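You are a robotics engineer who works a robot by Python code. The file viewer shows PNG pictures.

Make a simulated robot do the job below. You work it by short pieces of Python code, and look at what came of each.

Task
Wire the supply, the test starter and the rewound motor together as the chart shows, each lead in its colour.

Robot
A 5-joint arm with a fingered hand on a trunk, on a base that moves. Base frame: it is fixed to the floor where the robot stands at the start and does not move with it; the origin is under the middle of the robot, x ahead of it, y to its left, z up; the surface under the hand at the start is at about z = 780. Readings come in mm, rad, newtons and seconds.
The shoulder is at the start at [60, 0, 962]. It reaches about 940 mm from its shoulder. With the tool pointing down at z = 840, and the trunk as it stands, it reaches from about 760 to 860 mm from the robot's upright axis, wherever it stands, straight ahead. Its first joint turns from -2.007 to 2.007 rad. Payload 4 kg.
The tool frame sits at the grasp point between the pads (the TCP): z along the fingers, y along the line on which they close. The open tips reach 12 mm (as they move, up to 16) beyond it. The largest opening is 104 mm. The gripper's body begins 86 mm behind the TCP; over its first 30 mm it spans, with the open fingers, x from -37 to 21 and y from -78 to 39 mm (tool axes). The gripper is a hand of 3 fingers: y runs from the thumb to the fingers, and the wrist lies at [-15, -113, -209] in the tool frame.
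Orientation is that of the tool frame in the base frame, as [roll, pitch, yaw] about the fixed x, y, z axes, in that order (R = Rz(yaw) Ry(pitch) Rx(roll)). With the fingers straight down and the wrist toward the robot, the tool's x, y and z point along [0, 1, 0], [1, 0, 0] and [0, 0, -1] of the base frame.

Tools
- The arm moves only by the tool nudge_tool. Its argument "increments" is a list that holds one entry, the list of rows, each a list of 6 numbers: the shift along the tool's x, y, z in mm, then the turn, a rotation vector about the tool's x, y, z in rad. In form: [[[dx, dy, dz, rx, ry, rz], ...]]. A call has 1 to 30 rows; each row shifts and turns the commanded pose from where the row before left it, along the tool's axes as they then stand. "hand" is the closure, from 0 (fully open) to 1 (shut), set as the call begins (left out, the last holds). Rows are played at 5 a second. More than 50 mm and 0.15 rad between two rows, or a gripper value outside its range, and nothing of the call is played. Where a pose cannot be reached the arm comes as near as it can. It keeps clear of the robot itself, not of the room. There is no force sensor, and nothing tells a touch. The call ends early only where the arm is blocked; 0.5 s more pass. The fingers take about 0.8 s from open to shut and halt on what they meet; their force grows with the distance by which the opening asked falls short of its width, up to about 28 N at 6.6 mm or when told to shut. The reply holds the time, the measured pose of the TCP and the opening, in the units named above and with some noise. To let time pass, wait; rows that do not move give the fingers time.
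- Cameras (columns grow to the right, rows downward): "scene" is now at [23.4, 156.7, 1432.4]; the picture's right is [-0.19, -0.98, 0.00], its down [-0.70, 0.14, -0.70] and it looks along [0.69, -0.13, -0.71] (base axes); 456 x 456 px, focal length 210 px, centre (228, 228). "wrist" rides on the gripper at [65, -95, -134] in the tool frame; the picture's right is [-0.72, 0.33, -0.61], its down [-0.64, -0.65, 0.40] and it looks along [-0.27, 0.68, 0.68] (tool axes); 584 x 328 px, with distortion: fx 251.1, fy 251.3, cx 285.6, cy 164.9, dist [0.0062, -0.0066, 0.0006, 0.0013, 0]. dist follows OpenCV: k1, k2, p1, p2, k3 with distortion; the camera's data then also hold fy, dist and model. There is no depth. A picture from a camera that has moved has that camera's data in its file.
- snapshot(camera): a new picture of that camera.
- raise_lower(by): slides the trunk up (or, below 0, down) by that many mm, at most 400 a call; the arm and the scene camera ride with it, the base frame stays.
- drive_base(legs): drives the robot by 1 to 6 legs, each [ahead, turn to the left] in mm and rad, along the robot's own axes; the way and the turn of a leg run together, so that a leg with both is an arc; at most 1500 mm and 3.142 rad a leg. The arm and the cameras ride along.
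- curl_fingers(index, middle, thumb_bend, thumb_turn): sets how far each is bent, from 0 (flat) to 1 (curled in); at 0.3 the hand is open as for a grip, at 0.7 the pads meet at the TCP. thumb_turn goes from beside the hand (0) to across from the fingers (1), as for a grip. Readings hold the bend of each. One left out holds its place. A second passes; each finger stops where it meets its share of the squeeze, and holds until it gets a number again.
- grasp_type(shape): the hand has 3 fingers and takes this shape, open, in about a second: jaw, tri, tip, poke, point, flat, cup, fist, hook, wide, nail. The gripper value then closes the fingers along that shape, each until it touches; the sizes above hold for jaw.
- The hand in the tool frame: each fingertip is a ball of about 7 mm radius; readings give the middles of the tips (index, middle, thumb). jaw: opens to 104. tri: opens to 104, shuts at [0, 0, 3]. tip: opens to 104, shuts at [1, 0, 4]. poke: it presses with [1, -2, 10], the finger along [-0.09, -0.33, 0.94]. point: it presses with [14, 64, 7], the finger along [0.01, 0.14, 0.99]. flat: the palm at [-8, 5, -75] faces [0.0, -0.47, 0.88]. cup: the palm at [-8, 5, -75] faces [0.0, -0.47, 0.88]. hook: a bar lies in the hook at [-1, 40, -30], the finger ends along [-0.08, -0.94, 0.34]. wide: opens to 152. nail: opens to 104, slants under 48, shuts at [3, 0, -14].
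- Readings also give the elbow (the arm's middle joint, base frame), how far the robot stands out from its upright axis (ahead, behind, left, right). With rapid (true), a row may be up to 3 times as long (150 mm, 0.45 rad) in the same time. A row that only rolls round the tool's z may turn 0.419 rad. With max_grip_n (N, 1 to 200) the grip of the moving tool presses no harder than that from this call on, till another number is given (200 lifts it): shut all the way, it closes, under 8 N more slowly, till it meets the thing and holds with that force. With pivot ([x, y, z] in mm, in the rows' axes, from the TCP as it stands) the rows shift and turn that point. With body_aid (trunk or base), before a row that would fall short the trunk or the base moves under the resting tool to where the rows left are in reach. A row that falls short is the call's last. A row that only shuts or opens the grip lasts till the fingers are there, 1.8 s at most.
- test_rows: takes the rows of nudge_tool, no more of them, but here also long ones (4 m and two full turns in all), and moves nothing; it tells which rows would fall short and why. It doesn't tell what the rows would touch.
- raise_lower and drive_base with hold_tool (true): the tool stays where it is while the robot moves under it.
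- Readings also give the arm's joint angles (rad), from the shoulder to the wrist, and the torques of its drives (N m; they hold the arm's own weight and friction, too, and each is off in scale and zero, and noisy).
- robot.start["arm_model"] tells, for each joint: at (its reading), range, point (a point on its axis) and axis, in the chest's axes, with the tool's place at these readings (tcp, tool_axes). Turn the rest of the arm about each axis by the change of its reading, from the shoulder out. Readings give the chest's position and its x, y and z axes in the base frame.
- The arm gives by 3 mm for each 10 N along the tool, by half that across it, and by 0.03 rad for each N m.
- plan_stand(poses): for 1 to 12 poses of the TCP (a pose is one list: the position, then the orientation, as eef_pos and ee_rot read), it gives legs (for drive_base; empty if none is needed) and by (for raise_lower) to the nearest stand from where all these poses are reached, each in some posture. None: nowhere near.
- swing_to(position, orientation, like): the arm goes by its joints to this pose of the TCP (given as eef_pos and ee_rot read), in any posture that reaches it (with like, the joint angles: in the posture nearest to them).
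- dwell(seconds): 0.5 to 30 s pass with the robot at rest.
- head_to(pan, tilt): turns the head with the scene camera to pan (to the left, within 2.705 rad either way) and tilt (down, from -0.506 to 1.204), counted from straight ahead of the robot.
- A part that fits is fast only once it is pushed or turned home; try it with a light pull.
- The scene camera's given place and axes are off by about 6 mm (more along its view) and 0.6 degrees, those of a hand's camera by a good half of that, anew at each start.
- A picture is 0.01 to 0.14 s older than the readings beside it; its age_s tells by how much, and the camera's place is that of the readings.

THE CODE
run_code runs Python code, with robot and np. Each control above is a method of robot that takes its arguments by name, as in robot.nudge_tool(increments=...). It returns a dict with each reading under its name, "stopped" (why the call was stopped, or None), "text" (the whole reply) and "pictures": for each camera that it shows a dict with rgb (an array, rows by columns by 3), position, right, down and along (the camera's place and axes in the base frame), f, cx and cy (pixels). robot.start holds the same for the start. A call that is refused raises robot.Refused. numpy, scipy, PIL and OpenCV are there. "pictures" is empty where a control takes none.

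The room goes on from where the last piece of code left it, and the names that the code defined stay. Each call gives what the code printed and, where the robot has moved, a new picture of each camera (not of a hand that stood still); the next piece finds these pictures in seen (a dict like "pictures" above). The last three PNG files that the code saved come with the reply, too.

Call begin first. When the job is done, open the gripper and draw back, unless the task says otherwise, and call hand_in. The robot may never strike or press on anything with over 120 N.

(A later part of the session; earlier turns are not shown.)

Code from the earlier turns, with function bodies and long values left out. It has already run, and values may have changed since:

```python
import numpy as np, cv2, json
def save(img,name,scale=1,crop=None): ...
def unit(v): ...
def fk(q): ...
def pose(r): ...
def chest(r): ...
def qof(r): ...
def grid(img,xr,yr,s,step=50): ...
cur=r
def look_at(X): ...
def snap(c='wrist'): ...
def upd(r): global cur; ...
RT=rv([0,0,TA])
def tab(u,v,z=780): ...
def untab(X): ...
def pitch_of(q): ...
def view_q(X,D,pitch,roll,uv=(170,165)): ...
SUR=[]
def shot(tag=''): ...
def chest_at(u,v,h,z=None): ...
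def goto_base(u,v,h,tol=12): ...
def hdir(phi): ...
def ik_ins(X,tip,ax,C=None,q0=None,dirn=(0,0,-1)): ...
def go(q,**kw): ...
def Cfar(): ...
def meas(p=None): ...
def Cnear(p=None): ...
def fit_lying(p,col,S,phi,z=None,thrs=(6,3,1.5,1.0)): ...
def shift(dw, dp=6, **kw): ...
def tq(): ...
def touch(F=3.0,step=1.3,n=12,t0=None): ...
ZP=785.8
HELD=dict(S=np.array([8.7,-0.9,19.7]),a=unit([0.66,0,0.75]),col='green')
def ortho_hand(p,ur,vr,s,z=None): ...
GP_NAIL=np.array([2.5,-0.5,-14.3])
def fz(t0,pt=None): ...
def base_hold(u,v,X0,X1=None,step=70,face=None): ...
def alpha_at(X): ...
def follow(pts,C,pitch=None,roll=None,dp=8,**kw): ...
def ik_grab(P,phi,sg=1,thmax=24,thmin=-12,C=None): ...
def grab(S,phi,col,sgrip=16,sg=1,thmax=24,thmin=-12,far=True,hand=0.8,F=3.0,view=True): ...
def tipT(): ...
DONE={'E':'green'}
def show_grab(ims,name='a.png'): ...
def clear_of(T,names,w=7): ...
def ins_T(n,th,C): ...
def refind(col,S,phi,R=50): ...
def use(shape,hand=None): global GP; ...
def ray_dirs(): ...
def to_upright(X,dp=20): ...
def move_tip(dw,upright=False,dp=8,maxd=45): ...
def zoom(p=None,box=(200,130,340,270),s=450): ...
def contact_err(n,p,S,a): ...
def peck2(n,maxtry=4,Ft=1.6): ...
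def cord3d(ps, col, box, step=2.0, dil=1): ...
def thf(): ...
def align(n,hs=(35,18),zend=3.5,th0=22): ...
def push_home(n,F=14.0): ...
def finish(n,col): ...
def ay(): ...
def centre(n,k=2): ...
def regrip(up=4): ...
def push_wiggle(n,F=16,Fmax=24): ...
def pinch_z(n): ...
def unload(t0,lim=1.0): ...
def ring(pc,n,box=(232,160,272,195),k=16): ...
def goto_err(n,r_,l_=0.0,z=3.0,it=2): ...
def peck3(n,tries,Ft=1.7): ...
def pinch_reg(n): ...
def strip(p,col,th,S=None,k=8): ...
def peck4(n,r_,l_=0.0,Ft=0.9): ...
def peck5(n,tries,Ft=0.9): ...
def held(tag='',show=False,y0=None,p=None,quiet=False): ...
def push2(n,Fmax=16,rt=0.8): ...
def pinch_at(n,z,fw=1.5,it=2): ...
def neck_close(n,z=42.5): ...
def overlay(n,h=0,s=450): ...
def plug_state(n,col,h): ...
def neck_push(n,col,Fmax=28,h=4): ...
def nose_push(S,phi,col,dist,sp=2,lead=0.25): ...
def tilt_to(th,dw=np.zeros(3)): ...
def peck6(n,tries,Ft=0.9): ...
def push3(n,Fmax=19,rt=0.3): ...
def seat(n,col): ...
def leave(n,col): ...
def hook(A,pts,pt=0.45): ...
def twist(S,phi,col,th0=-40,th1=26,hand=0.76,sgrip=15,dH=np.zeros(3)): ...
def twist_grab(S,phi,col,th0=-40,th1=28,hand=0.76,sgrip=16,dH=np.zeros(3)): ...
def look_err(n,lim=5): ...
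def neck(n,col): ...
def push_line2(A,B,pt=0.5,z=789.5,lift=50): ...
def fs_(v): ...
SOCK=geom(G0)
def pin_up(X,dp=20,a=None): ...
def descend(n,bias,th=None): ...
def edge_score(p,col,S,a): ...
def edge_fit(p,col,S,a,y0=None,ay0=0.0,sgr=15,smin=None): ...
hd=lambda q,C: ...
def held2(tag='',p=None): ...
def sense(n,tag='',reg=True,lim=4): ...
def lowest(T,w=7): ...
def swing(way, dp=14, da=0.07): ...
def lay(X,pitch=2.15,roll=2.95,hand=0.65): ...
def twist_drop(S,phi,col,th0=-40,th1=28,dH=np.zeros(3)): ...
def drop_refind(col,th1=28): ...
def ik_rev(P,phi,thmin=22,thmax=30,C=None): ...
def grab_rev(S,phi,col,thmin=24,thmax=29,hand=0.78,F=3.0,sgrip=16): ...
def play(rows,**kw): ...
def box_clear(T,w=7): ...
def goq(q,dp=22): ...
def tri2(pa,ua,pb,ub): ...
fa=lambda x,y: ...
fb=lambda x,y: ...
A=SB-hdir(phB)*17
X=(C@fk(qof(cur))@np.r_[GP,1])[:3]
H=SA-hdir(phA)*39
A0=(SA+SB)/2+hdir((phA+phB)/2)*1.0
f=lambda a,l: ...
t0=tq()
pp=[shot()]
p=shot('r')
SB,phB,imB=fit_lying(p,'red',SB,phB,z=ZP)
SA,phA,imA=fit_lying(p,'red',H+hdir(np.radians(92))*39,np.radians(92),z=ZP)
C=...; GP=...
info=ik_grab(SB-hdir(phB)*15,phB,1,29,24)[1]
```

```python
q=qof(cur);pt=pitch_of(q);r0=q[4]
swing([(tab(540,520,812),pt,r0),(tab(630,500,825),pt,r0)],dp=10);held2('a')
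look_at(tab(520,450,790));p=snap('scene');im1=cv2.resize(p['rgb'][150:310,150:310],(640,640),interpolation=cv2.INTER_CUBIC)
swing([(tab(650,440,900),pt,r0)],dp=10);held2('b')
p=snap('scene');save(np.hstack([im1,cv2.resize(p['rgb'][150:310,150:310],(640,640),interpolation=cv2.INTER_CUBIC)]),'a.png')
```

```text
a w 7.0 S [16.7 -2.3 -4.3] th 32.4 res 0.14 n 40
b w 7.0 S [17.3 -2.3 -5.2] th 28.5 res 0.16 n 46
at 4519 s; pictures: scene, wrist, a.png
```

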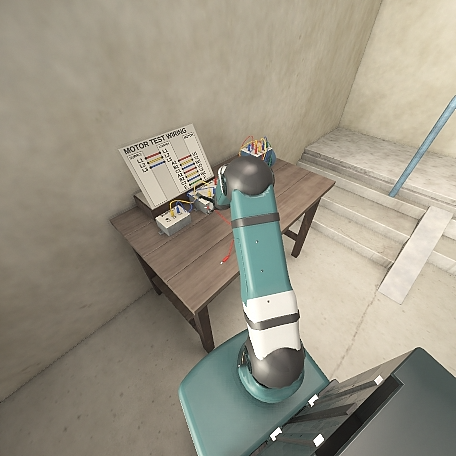

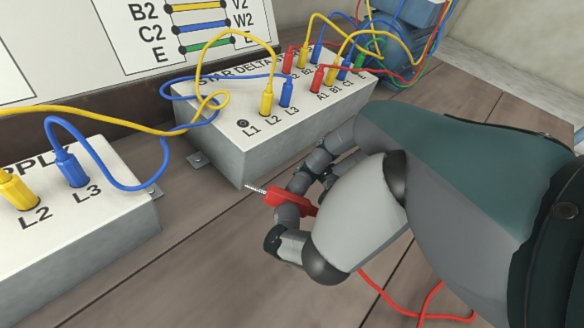

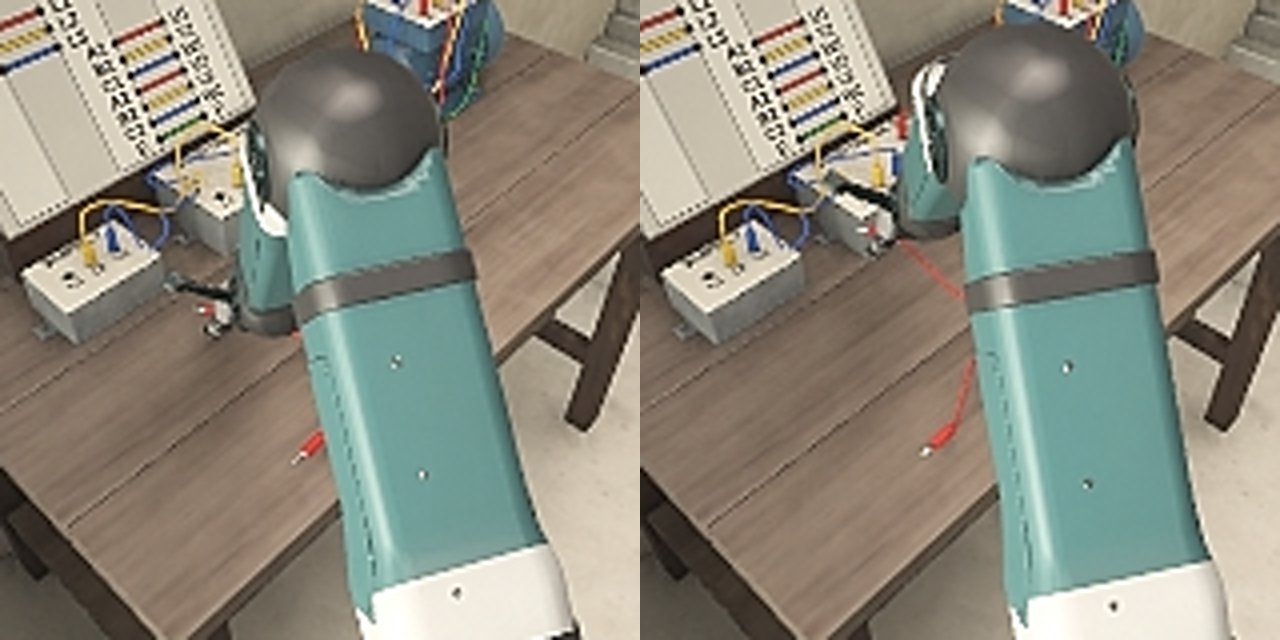

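```python
n='L1'
qi,e=ik_ins(SOCK[n]+RT@np.array([-110,10,70]),tipT(),HELD['a'],C=Cfar());Xi=(Cfar()@fk(qi)@np.r_[GP,1])[:3]
swing([(tab(650,400,950),0.7,-0.2),(Xi,pitch_of(qi),qi[4])],dp=14,da=0.07);im=held('a');p1=SUR[-1];print(cur['fingertips'],ay())
to_upright(SOCK[n]+RT@np.array([-25,0,60]),dp=10);HELD['off']=np.zeros(3);HELD['freeze']=False
held2('c');sense(n,'50');save(np.hstack([zoom(None,(160,40,380,260),500),cv2.resize(HELD['im'],(500,500))]),'a.png');save(p1['rgb'],'b.png',scale=1.4)
```

```text
a w 6.8 S [17.  -2.3 -5. ] th 28.4 res 0.07 n 50 tip [658.7 381.6 921.8] off-vert 0.2
[[2.5, 9.0, -14.4], [-7.4, -2.2, -58.1], [4.0, -13.0, -15.5]] 0.03614250951379541
c w 6.6 S [17.  -2.3 -5.4] th 28.4 res 0.06 n 49
50 w 6.6 S [17.  -2.3 -5.4] th 28.4 res 0.06 n 49
   err [-27.31    0.193  58.911] cc 0.94 n 5612 off [-1.418 -0.289 -0.2  ]
at 4537 s; pictures: scene, wrist, a.png, b.png
```

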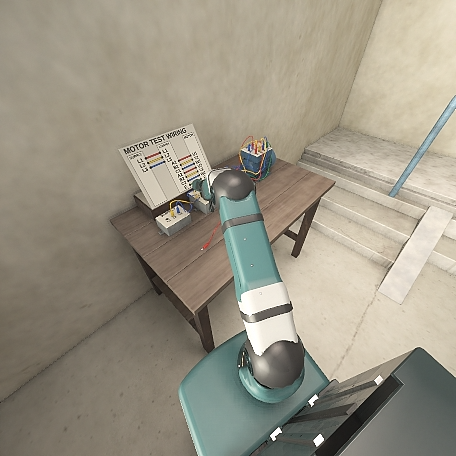

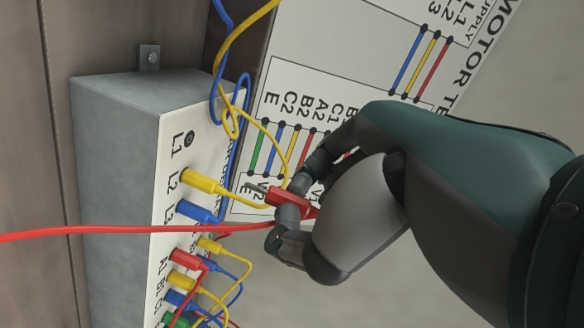

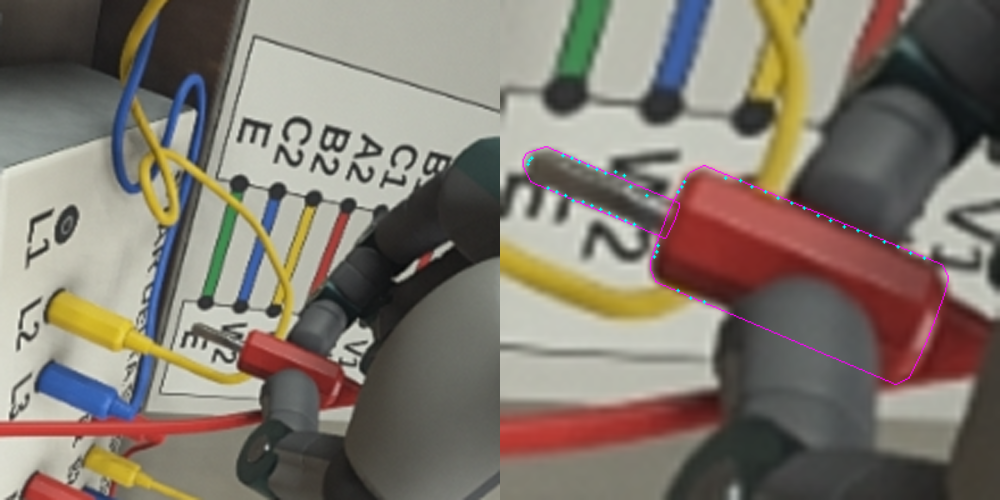

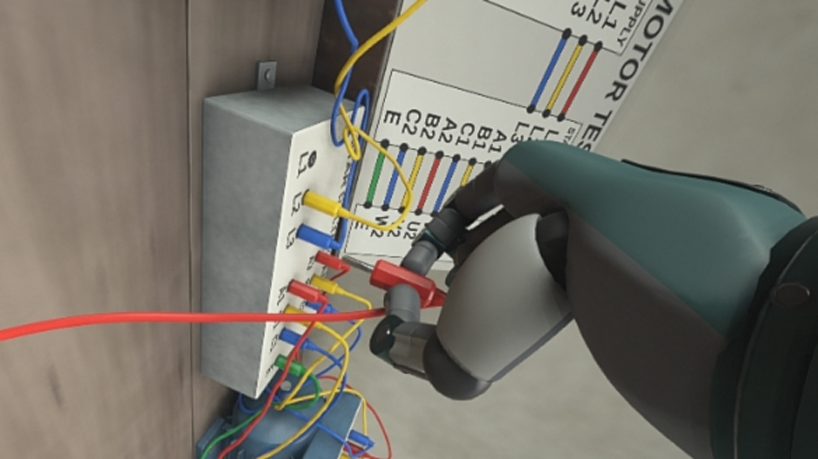

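```python
move_tip(np.array([0,0,-32.]));e=sense(n,'27')
move_tip(np.array([0,0,14.])+ray_dirs()[0]*0.3-e)
e=sense(n,'13');s0,_=strip(SUR[-1],HELD['col'],thf(),HELD['S']);save(s0,'b.png');print('ay',round(ay(),2),cur['fingertips'])
save(np.hstack([zoom(None,(180,90,360,270),500),cv2.resize(HELD['im'],(500,500))]),'a.png')
```

```text
27 w 6.6 S [17.1 -2.3 -5.3] th 28.5 res 0.09 n 50
   err [-26.888  -0.262  27.055] cc 0.93 n 3821 off [-0.12  -1.805 -0.276]
13 w 6.6 S [17.  -2.3 -5.3] th 28.2 res 0.18 n 50
   err [-0.996  0.391 13.981] cc 0.88 n 4423 off [-0.344  0.472  0.307]
ay 0.04 [[2.5, 9.0, -14.4], [-7.4, -2.2, -58.1], [4.0, -13.0, -15.5]]
at 4547 s; pictures: scene, wrist, b.png, a.png
```

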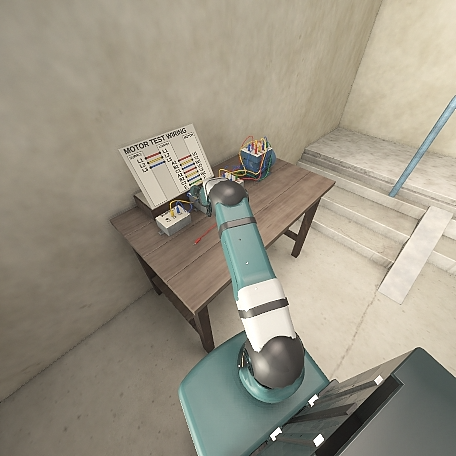

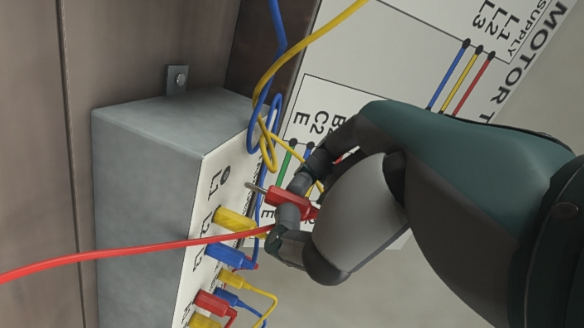

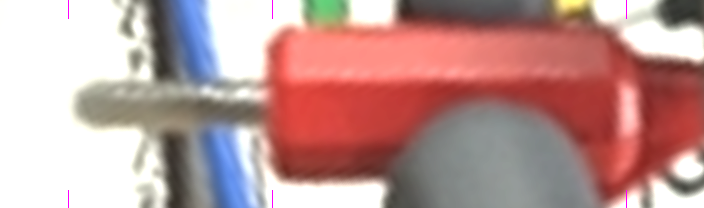

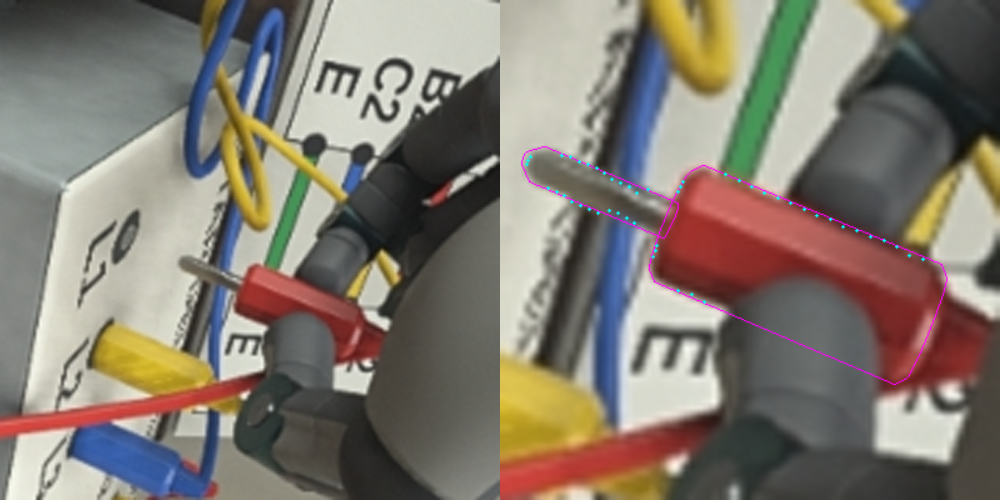

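```python
HELD['freeze']=True
st,ims=peck6(n,[-0.2,-1.9,1.6]);print(st);save(np.hstack(ims),'a.png');print(cur['fingertips'])
```

```text
-0.2 blk pre -0.7 0.6 1.4 | 1.0/-0.3 -0.1/-0.0 0.2/0.5 0.2/0.6 -1.2/0.9 -1.3/1.4 | kin 0.2 -1.2 img -2.5 -0.6 z -1.4 dS [ 0.6 -0.  -1.2] 6.6 ay 0.04 th 28
-1.9 blk pre -2.0 0.4 0.2 | -0.4/1.1 | kin -1.9 1.0 img -3.5 0.5 z -0.9 dS [ 0.5 -0.  -0.3] 6.6 ay 0.04 th 28
1.6 blk pre 2.3 0.8 1.5 | -2.0/0.7 -3.7/0.4 -4.1/1.0 -4.3/1.5 -4.6/1.9 -3.9/2.3 -4.8/3.6 | kin 2.8 1.0 img -1.6 0.6 z -4.3 dS [-0.3  0.  -2. ] 6.4 ay -0.09 th 28
maybe
[[3.2, 8.2, -14.2], [-7.4, -2.2, -58.1], [2.0, -11.6, -15.9]]
at 4578 s; pictures: scene, wrist, a.png
```

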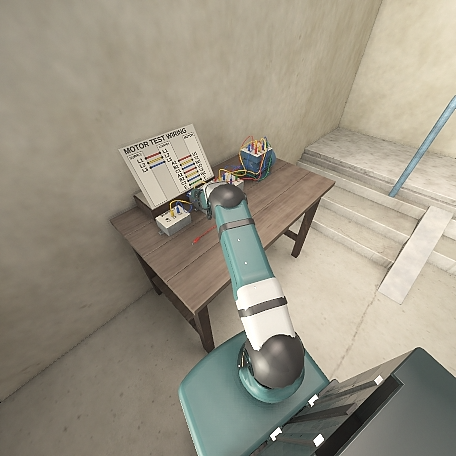

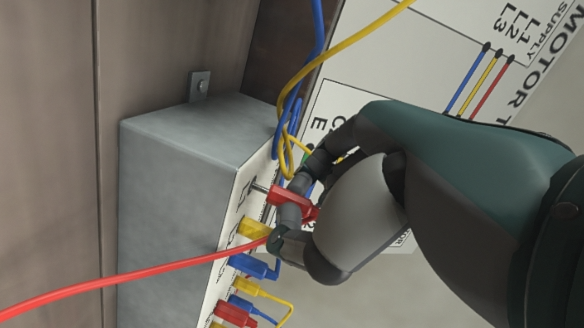

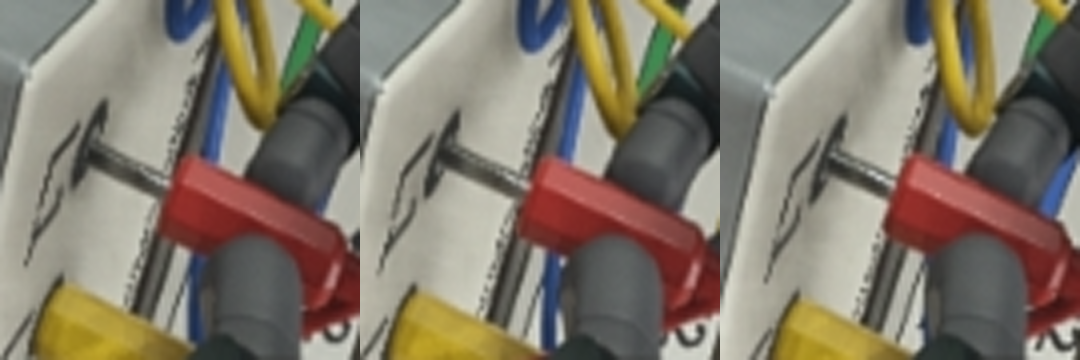

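```python
r_=seat(n,'red');print(r_)
```

```text
push -6.4/4.2 -7.4/5.3 -7.5/4.4 -10.2/5.2 -10.3/6.3 -10.5/6.2 -10.8/7.2 -11.1/8.7 -10.9/10.4 -11.1/12.1 -12.1/14.1 -13.1/16.0 -14.0/16.3 -14.3/16.4 -18.4/12.7 -19.3/14.0 ray -0.3 lat 0.1 snap True
back -19.2/12.3 -18.4/9.2 -18.2/5.8 -17.8/3.7 -17.1/1.9 -16.9/0.2 -16.5/-1.4 -16.2/-3.2
  pinch [-0.1 -0.9 20.5]
  pinch [ 0.3 -4.3 41. ]
top 29.75 lat 0.0
(True, np.float64(29.75))
at 4595 s; pictures: scene, wrist, a.png
```

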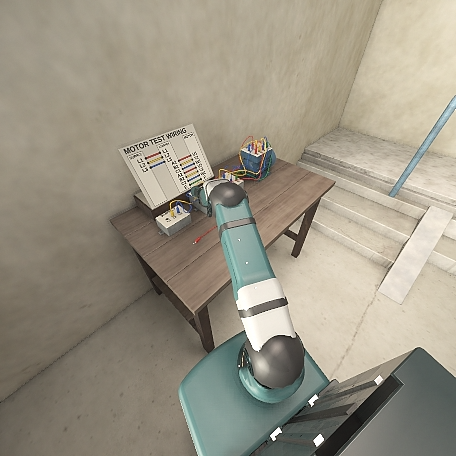

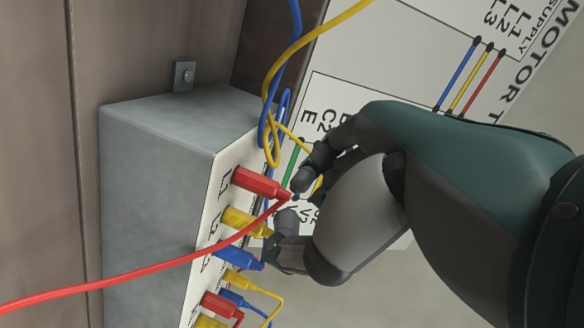

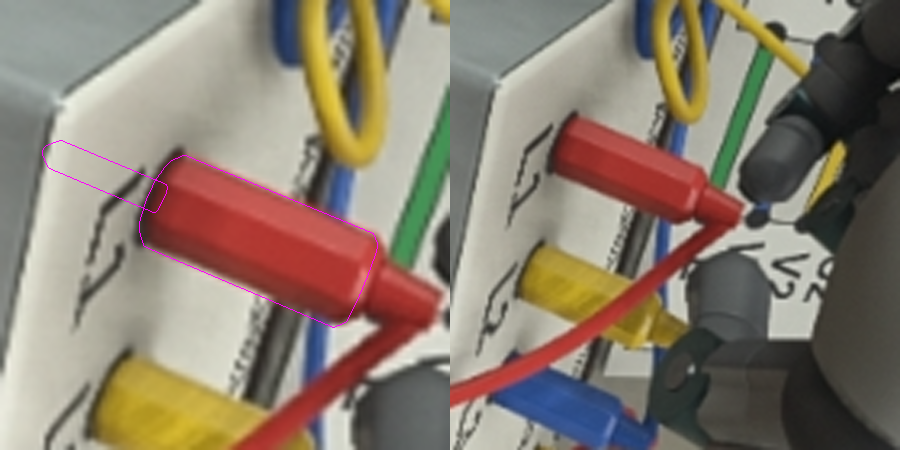

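```python
DONE[n]='red';HELD['freeze']=False;T=pose(cur);w=T[:3,2].copy();w[2]=0;w=unit(w)
shift(-w*12+[0,0,18],dp=6);shift(-w*20+[0,0,25],dp=8);shift(-w*35+[0,0,40],dp=12);p1=shot()
swing([(tab(640,450,1020),0.8,-0.8)],dp=22,da=0.1)
q,e=view_q(tab(600,430,780),330,1.3,-1.2,(160,165));print(e,untab((Cfar()@fk(q)@np.r_[GP,1])[:3]));goq(q);upd(robot.dwell(seconds=0.5));p=shot('r')
ur,vr=(420,800),(220,660);save(grid(ortho_hand(p,ur,vr,2.4),ur,vr,2.4,50),'a.png');save(p1['rgb'],'b.png',scale=1.4)
```

```text
7.53919527373947e-11 [656.345 419.826 977.096]
at 4603 s; pictures: scene, wrist, a.png, b.png
```

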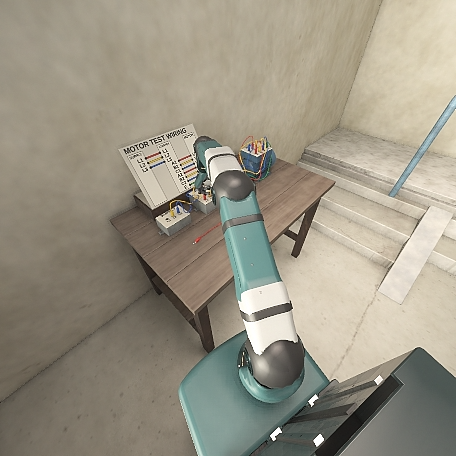

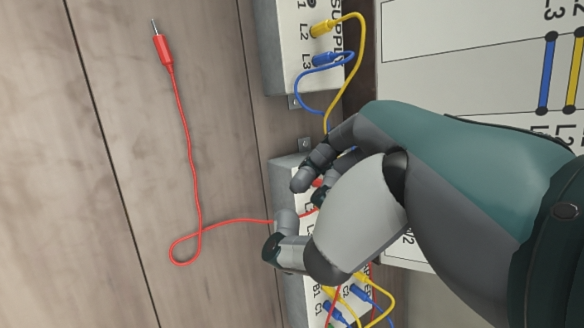

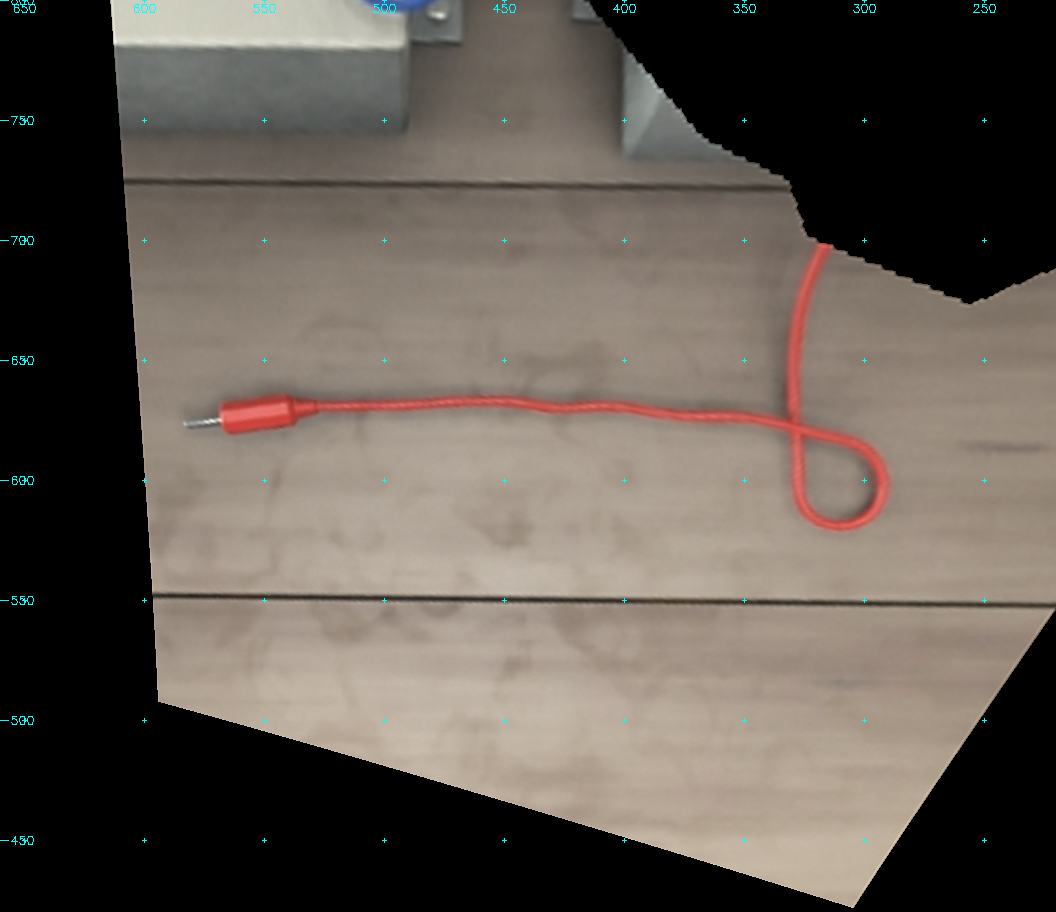

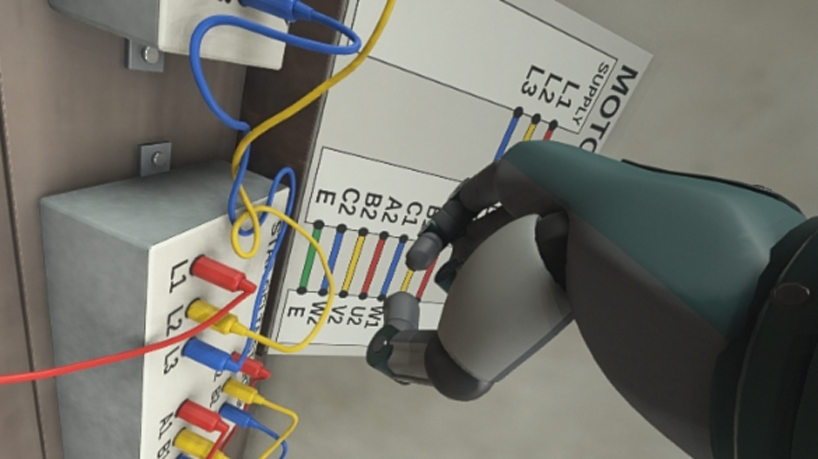

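```python
swing([(tab(540,560,1020),0.92,0.0)],dp=25,da=0.1);use('poke')
goto_base(50,600,0.0)
S=tab(626,567,ZP);phi=np.radians(95)
swing([(tab(600,540,980),0.92,0.0),(tab(630,500,870),0.92,0.0)],dp=22);upd(robot.dwell(seconds=0.5))
S,phi,im=fit_lying(shot(),'red',S,phi,z=ZP)
H=S-hdir(phi)*39;f=lambda a,l:np.r_[(H+hdir(a)*39+hdir(a+np.pi/2)*l)[:2],790.0]
swing([(f(phi,20)+[0,0,45],0.92,0.0),(f(phi,20)+[0,0,14],0.92,0.0)],dp=14);C=Cnear()
follow([f(phi,20)]+[f(a,13.3) for a in np.linspace(phi,np.radians(55),6)],C,dp=5)
follow([f(np.radians(55),20),f(np.radians(55),20)+[0,0,40]],C,dp=12)
swing([(tab(650,500,870),0.92,0.0)],dp=18);upd(robot.dwell(seconds=0.5))
S,phi,im=refind('red',H+hdir(np.radians(65))*39,np.radians(65),R=40);save(im,'a.png');print(untab(S),np.degrees(phi),np.degrees(alpha_at(S)))
```

```text
base [ 46.973 597.985] 0.515662015617735
fit red [625.296 566.671 785.8  ] phi 97.8 n 135 rms 0.19
plug red [647.092 544.829 785.8  ] phi 84.0 len 32.9 wid 13.0
fit red [648.803 560.892 785.8  ] phi 83.7 n 122 rms 0.19
[648.803 560.892 785.8  ] 83.6975683902771 -4.074980524011886
at 4630 s; pictures: scene, wrist, a.png
```

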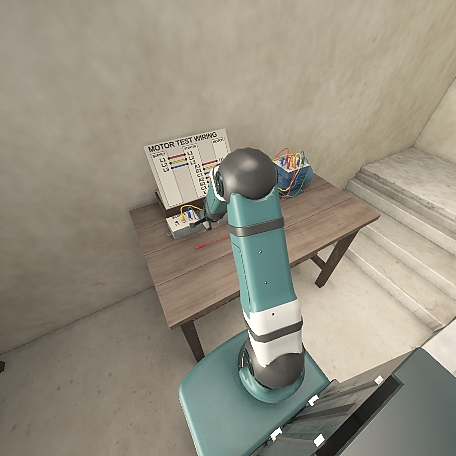

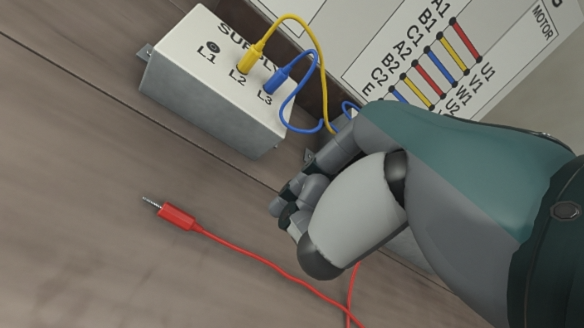

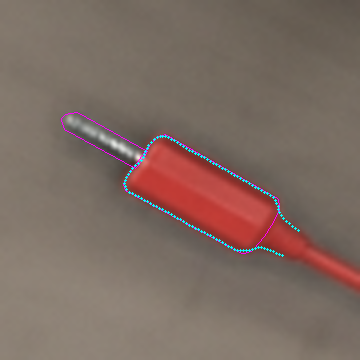

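```python
swing([(tab(540,560,1020),0.92,0.0)],dp=25,da=0.1);use('nail',0.78)
goto_base(50,245,1.57)
info=ik_grab(S-hdir(phi)*16,phi,1,29,26)[1];print(info,np.degrees(alpha_at(S)),untab(pose(cur)[:3,3]))
if abs(info['skew'])<9 and info['err']<1:
    q=ik_grab(S+[0,0,230],phi,1,29,26)[0];go(np.r_[q[0],qof(cur)[1:]]);goq(q)
    S,phi,ims=grab(S,phi,'red',thmin=26,thmax=29,hand=0.78,far=True);show_grab(ims);print(ay(),thf())
```

```text
base [ 57.065 244.922] 90.12626117407852
{'th': np.float64(26.0), 'skew': np.float64(-4.7), 'err': np.float64(0.0)} 23.20692655505607 [ 100.102  737.376 1025.4  ]
fit red [649.693 561.533 785.8  ] phi 83.7 n 139 rms 0.20
{'th': np.float64(26.0), 'skew': np.float64(-4.6), 'err': np.float64(0.0)}
touch z 788.1 F 4.9
w 9.2 6.8 [[5.1, 8.9, -14.4], [-9.0, -2.1, -58.1], [3.2, -12.8, -14.6]]
got w 6.8 S [15.5 -2.3 -3.4] th 35.0 res 0.20 n 47 tip [653.3 578.7 796.4] off-vert 80.8
-0.07704213104585954 34.956028446375136
at 4663 s; pictures: scene, wrist, a.png
```

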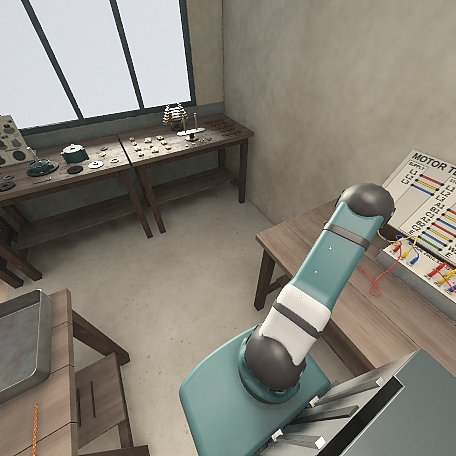

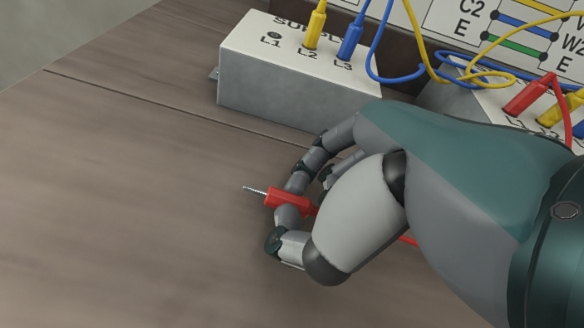

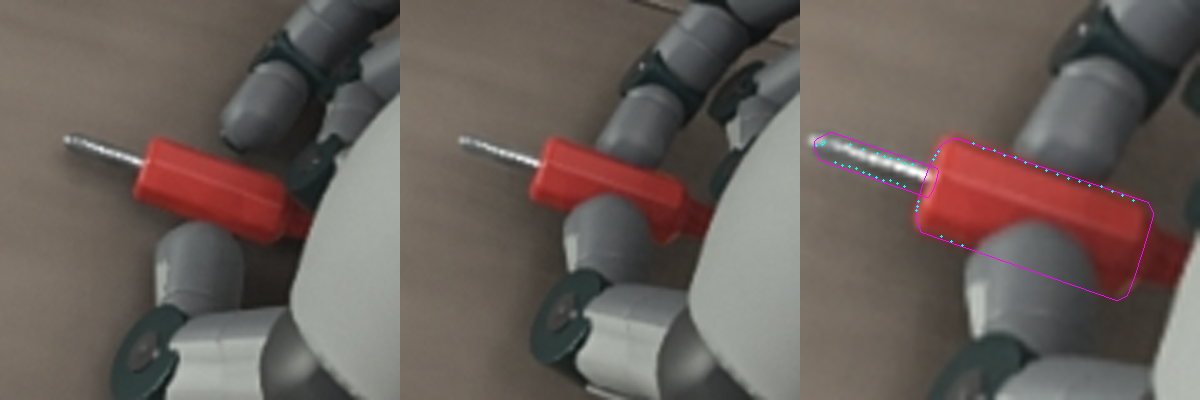

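```python
n='sL1';q=qof(cur);X=tab(635,555,900)
swing([(X,pitch_of(q),q[4])],dp=12)
ok=base_hold(52,590,X,tab(635,580,900));print(ok,cur['width'],qof(cur));held2('a')
T,e,q=ins_T(n,np.radians(25),Cfar());print(e,q.round(2),clear_of(T,['sL2','sL3']))
if ok and e<1:
    qi,e=ik_ins(SOCK[n]+RT@np.array([-115,5,70]),tipT(),HELD['a'],C=Cfar());Xi=(Cfar()@fk(qi)@np.r_[GP,1])[:3]
    swing([(tab(655,590,935),0.7,-0.2),(Xi,pitch_of(qi),qi[4])],dp=14,da=0.07);im=held('a');print(cur['fingertips'],ay());save(im,'a.png')
```

```text
heading 90.84087909340126 J1 max 91.8235576772272
base [ 48.3   593.363] 90.58462741018317
True 6.7 [ 1.758  0.529  1.984 -0.133  0.677]
a w 6.7 S [17.4 -2.3 -5. ] th 28.8 res 0.16 n 49
6.54695653973917e-13 [ 1.63  0.99  1.51 -0.58 -1.3 ] {'sL2': 11.1, 'sL3': 38.3}
a w 6.7 S [18.4 -2.3 -6.4] th 24.4 res 0.21 n 46 tip [677.8 599.  909.3] off-vert 4.2
[[5.1, 8.9, -14.4], [-9.0, -2.1, -58.1], [4.5, -13.8, -14.4]] -0.02406907770820424
at 4686 s; pictures: scene, wrist, a.png
```

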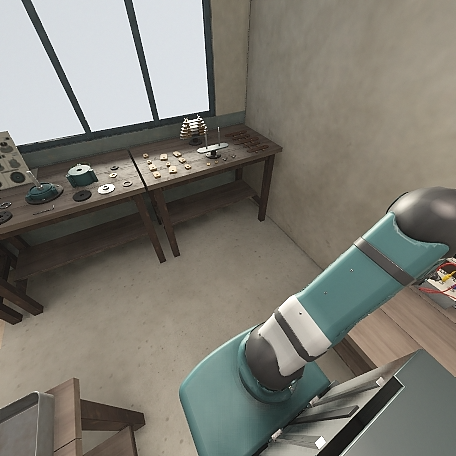

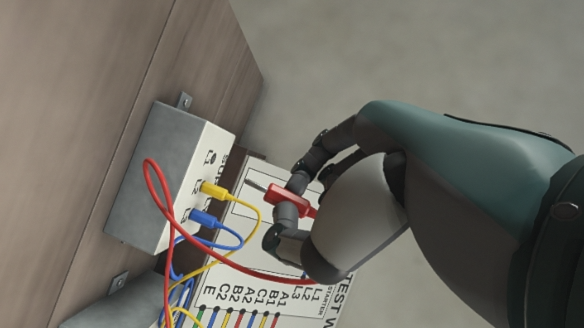

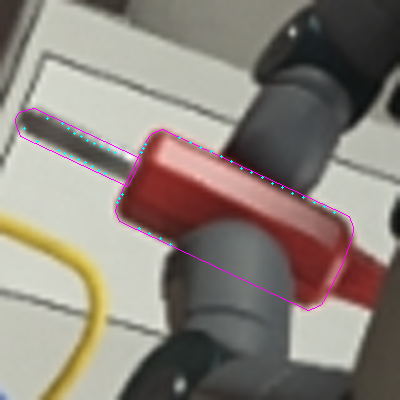

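```python
to_upright(SOCK[n]+RT@np.array([-55,0,62]),dp=10);held2('b');p1=SUR[-1]
to_upright(SOCK[n]+[0,0,55],dp=10);HELD['off']=RT@np.array([-0.6,-0.8,0]);HELD['freeze']=False
held2('c');sense(n,'50');save(np.hstack([zoom(p1,(100,60,360,320),500),zoom(None,(100,60,360,320),500),cv2.resize(HELD['im'],(500,500))]),'a.png');print(cur['fingertips'])
```

```text
b w 5.7 S [19.7 -2.3 -5.7] th 23.6 res 0.10 n 48
c w 5.7 S [19.8 -2.3 -5.9] th 23.1 res 0.05 n 49
50 w 5.7 S [19.8 -2.3 -5.9] th 23.2 res 0.09 n 49
   err [-1.758  0.801 52.852] cc 0.92 n 10184 off [-1.025 -0.644 -1.129]
[[6.8, 9.2, -13.2], [-9.0, -2.1, -58.1], [5.6, -14.1, -14.4]]
at 4691 s; pictures: scene, wrist, a.png
```

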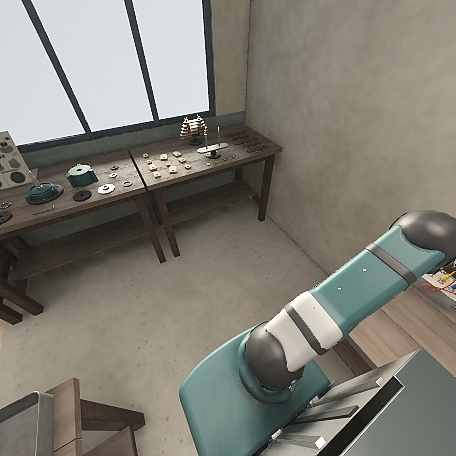

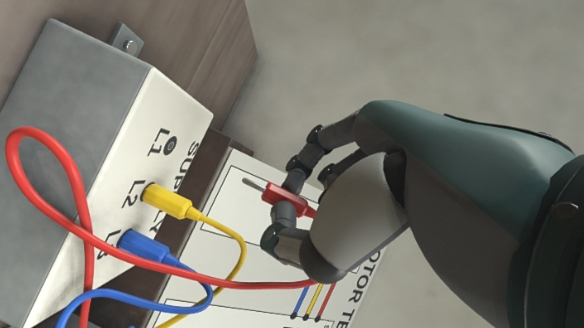

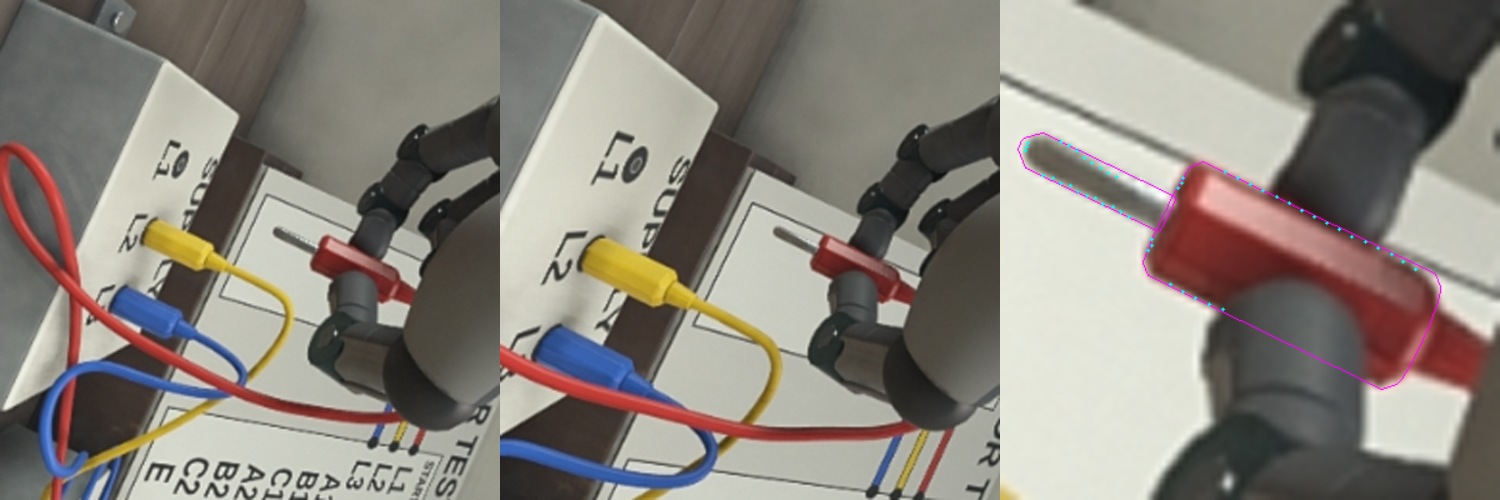

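```python
descend(n,1.5);im0=np.hstack([zoom(),cv2.resize(HELD['im'],(450,450))]);print(cur['fingertips'])
st,ims=peck6(n,[1.5,-0.3,3.2]);print(st);save(np.hstack(ims),'a.png');save(im0,'c.png');print(cur['fingertips'])
```

```text
35 w 5.7 S [19.9 -2.3 -5.8] th 22.9 res 0.07 n 49
   err [ 1.251 -0.913 35.329] cc 0.92 n 7902 off [-0.024 -0.483  0.075]
13 w 5.8 S [19.9 -2.3 -5.9] th 23.3 res 0.06 n 49
   err [ 0.929 -0.117 12.696] cc 0.90 n 5309 off [-0.973 -0.429 -0.789]
ay -0.07
[[6.8, 9.2, -13.2], [-9.0, -2.1, -58.1], [5.6, -14.1, -14.4]]
1.5 blk pre 2.1 -0.9 1.3 | 0.2/0.0 0.2/0.3 -1.6/-0.1 -1.7/3.0 | kin 1.4 1.1 img -4.1 3.8 z -0.4 dS [ 1.1  0.  -6.9] 5.0 ay 0.01 th 23
Traceback (most recent call last):
  File "code367", line 2, in <module>
    st,ims=peck6(n,[1.5,-0.3,3.2]);print(st);save(np.hstack(ims),'a.png');save(im0,'c.png');print(cur['fingertips'])
           ~~~~~^^^^^^^^^^^^^^^^^^
  File "code202", line 16, in peck6
    e,p=look_err(n);move_tip(tgt+[0,0,6.5]-e)
        ~~~~~~~~^^^
  File "code212", line 8, in look_err
    elif np.linalg.norm(dS)>=lim: raise Stop('fit jump')
                                  ^^^^^^^^^^^^^^^^^^^^^^
Stop: fit jump
at 4703 s; pictures: scene, wrist, b.png
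```

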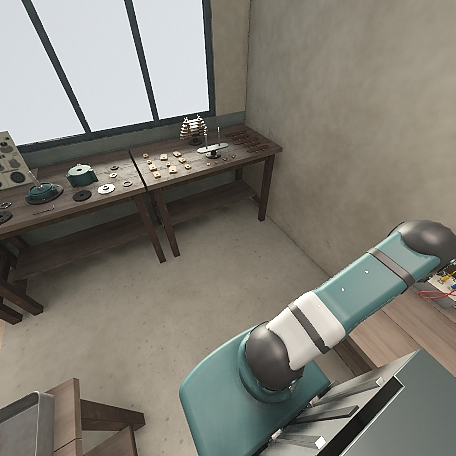

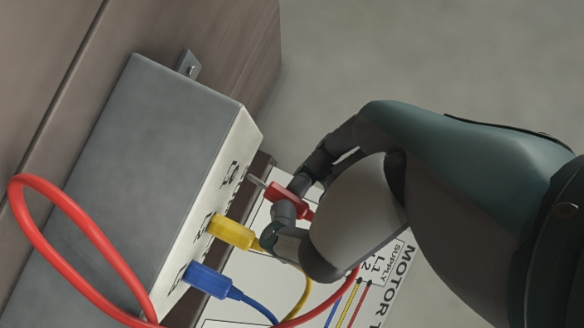

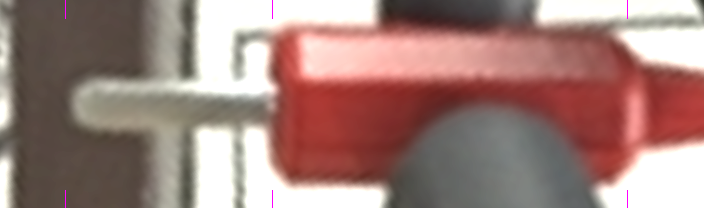

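```python
shift([0,0,6]);upd(robot.dwell(seconds=1))
th=np.radians(11);HELD['a']=np.array([np.cos(th),0,np.sin(th)]);HELD['S']=np.array([6,-2.3,-13])+15*HELD['a']
im=held('g');e=sense(n,'h');print(cur['fingertips'],ay());s0,_=strip(SUR[-1],'red',thf(),HELD['S']);save(s0,'b.png');save(np.hstack([cv2.resize(im,(450,450)),zoom()]),'a.png')
T=meas();print('lean',np.degrees(np.arcsin(-T[2,2])),'offvert',np.degrees(np.arccos(-(T[:3,:3]@HELD['a'])[2])))
```

```text
g w 6.0 S [17.9 -2.3 -7.4] th 20.2 res 0.17 n 50 tip [797.8 595.6 854.7] off-vert 2.7
h w 6.0 S [17.9 -2.3 -7.4] th 19.9 res 0.13 n 49
   err [ 0.186  1.2   13.873] cc 0.92 n 5103 off [-0.81  -2.048 -0.46 ]
[[3.0, 9.2, -13.8], [-8.3, -1.4, -58.4], [4.2, -12.4, -15.0]] 0.0332941830608572
lean 22.876775005053716 offvert 2.9498927848951455
at 4705 s; pictures: scene, wrist, b.png, a.png
```

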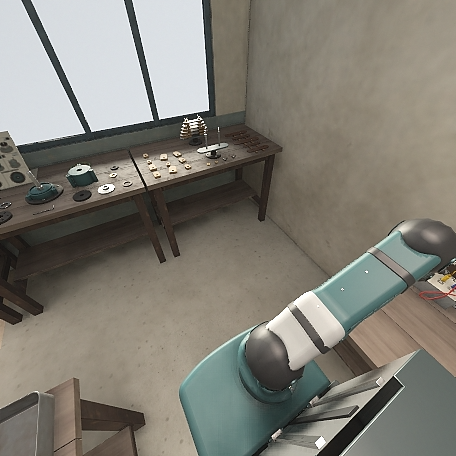

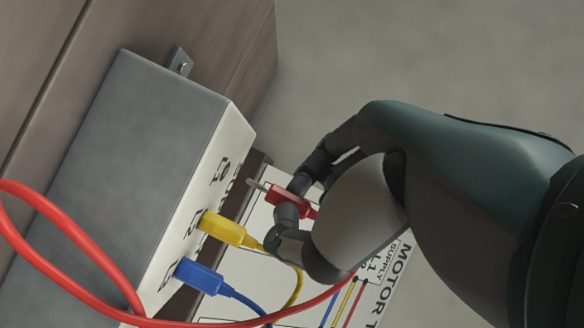

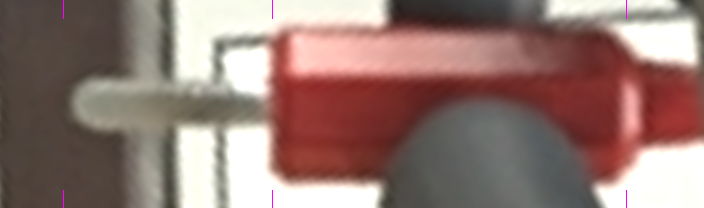

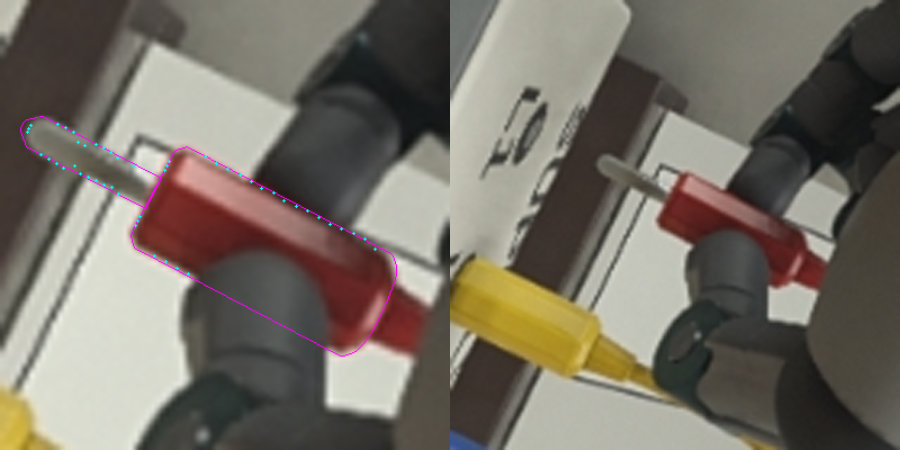

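```python
st,ims=peck6(n,[-0.5,1.2,-2.2]);print(st);save(np.hstack(ims),'a.png');print(cur['fingertips'])
```

```text
-0.5 blk pre -0.1 -0.1 1.1 | 1.1/0.0 0.6/0.0 -0.2/-0.3 -0.1/0.1 -1.4/0.2 -1.4/0.0 -2.2/2.9 | kin -0.3 -0.7 img 1.5 -2.9 z -0.6 dS [-2.8 -0.   3.1] 6.0 ay -0.07 th 21
1.2 blk pre 2.5 0.3 0.9 | 0.4/-0.4 -0.0/-0.0 -0.3/0.1 -2.0/0.4 -2.0/0.4 -2.0/2.6 | kin 2.1 -0.4 img 0.2 0.3 z -3.0 dS [-0.2  0.  -0. ] 5.8 ay 0.02 th 26
-2.2 blk pre -2.3 -0.9 0.8 | 0.8/0.2 -0.4/-0.2 -0.1/2.2 | kin -1.0 -1.1 img -2.4 -0.4 z -1.0 dS [-0.3 -0.   0.1] 5.8 ay -0.03 th 24
blk
[[4.3, 9.4, -13.8], [-9.5, -1.2, -59.6], [4.2, -12.6, -15.0]]
at 4731 s; pictures: scene, wrist, a.png
```

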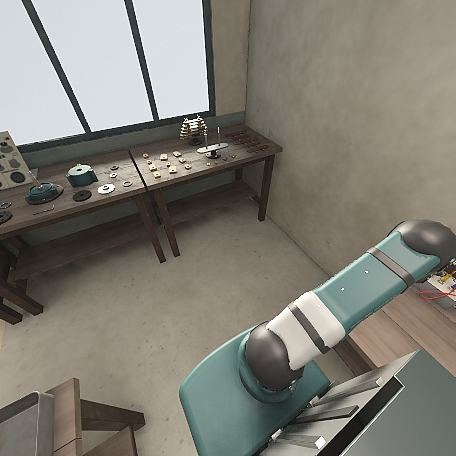

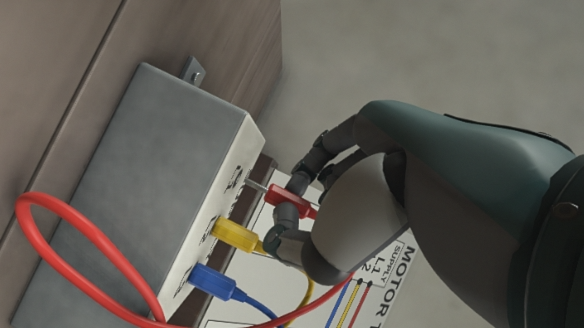

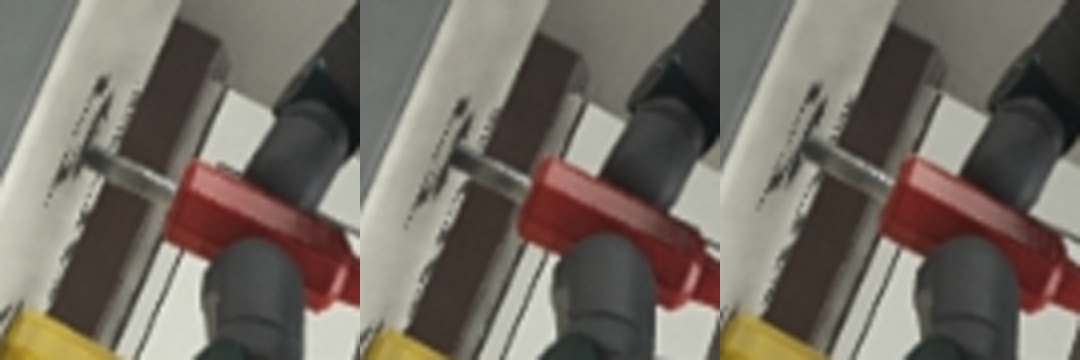

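```python
st,ims=peck6(n,[1.8],Ft=2.8);print(st);save(np.hstack(ims),'a.png');print(cur['fingertips'])
```

```text
1.8 in pre 1.3 -0.1 1.6 | -1.6/-0.5 -2.1/0.1 -2.4/-0.2 -3.4/1.0 -4.5/0.5 -4.4/0.5 -6.0/1.5 | kin 2.0 -0.4 img 0.8 0.1 z -4.7 dS [ 0.2  0.  -0.4] 6.1 ay 0.01 th 24
in
[[4.3, 9.4, -13.8], [-9.5, -1.2, -59.6], [4.8, -13.4, -14.4]]
at 4741 s; pictures: scene, wrist, a.png
```

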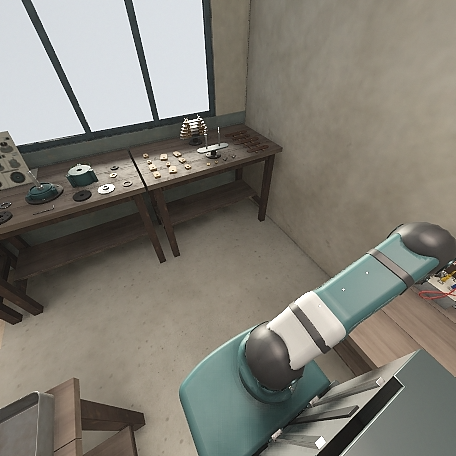

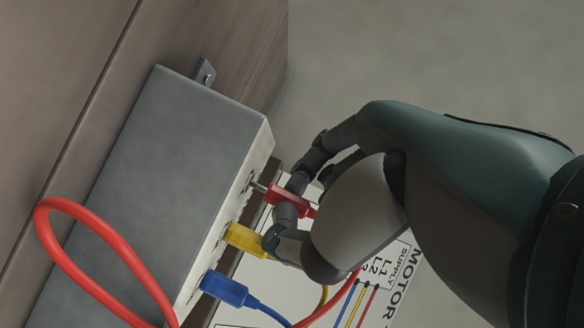

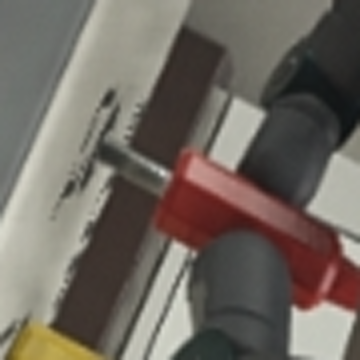

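```python
r_=seat(n,'red');print(r_)
```

```text
push -4.6/2.1 -6.0/3.4 -7.8/3.7 -8.7/2.0 -10.8/2.1 -11.7/3.6 -11.7/4.8 -12.5/5.3 -13.0/6.8 -13.4/7.0 -13.6/7.9 -13.6/9.3 -13.9/11.2 -14.9/12.8 -19.1/9.4 -19.3/12.3 -19.4/14.2 ray 0.9 lat 0.2 snap True
back -19.4/11.6 -19.4/8.6 -18.5/5.6 -18.0/3.5 -17.3/-0.1 -17.5/-0.9 -17.3/-5.5
  pinch [-0.1  0.4 18.6]
  pinch [ 2.3 -1.8 41.2]
top 30.5 lat 1.5
(True, np.float64(30.5))
at 4758 s; pictures: scene, wrist, a.png
```

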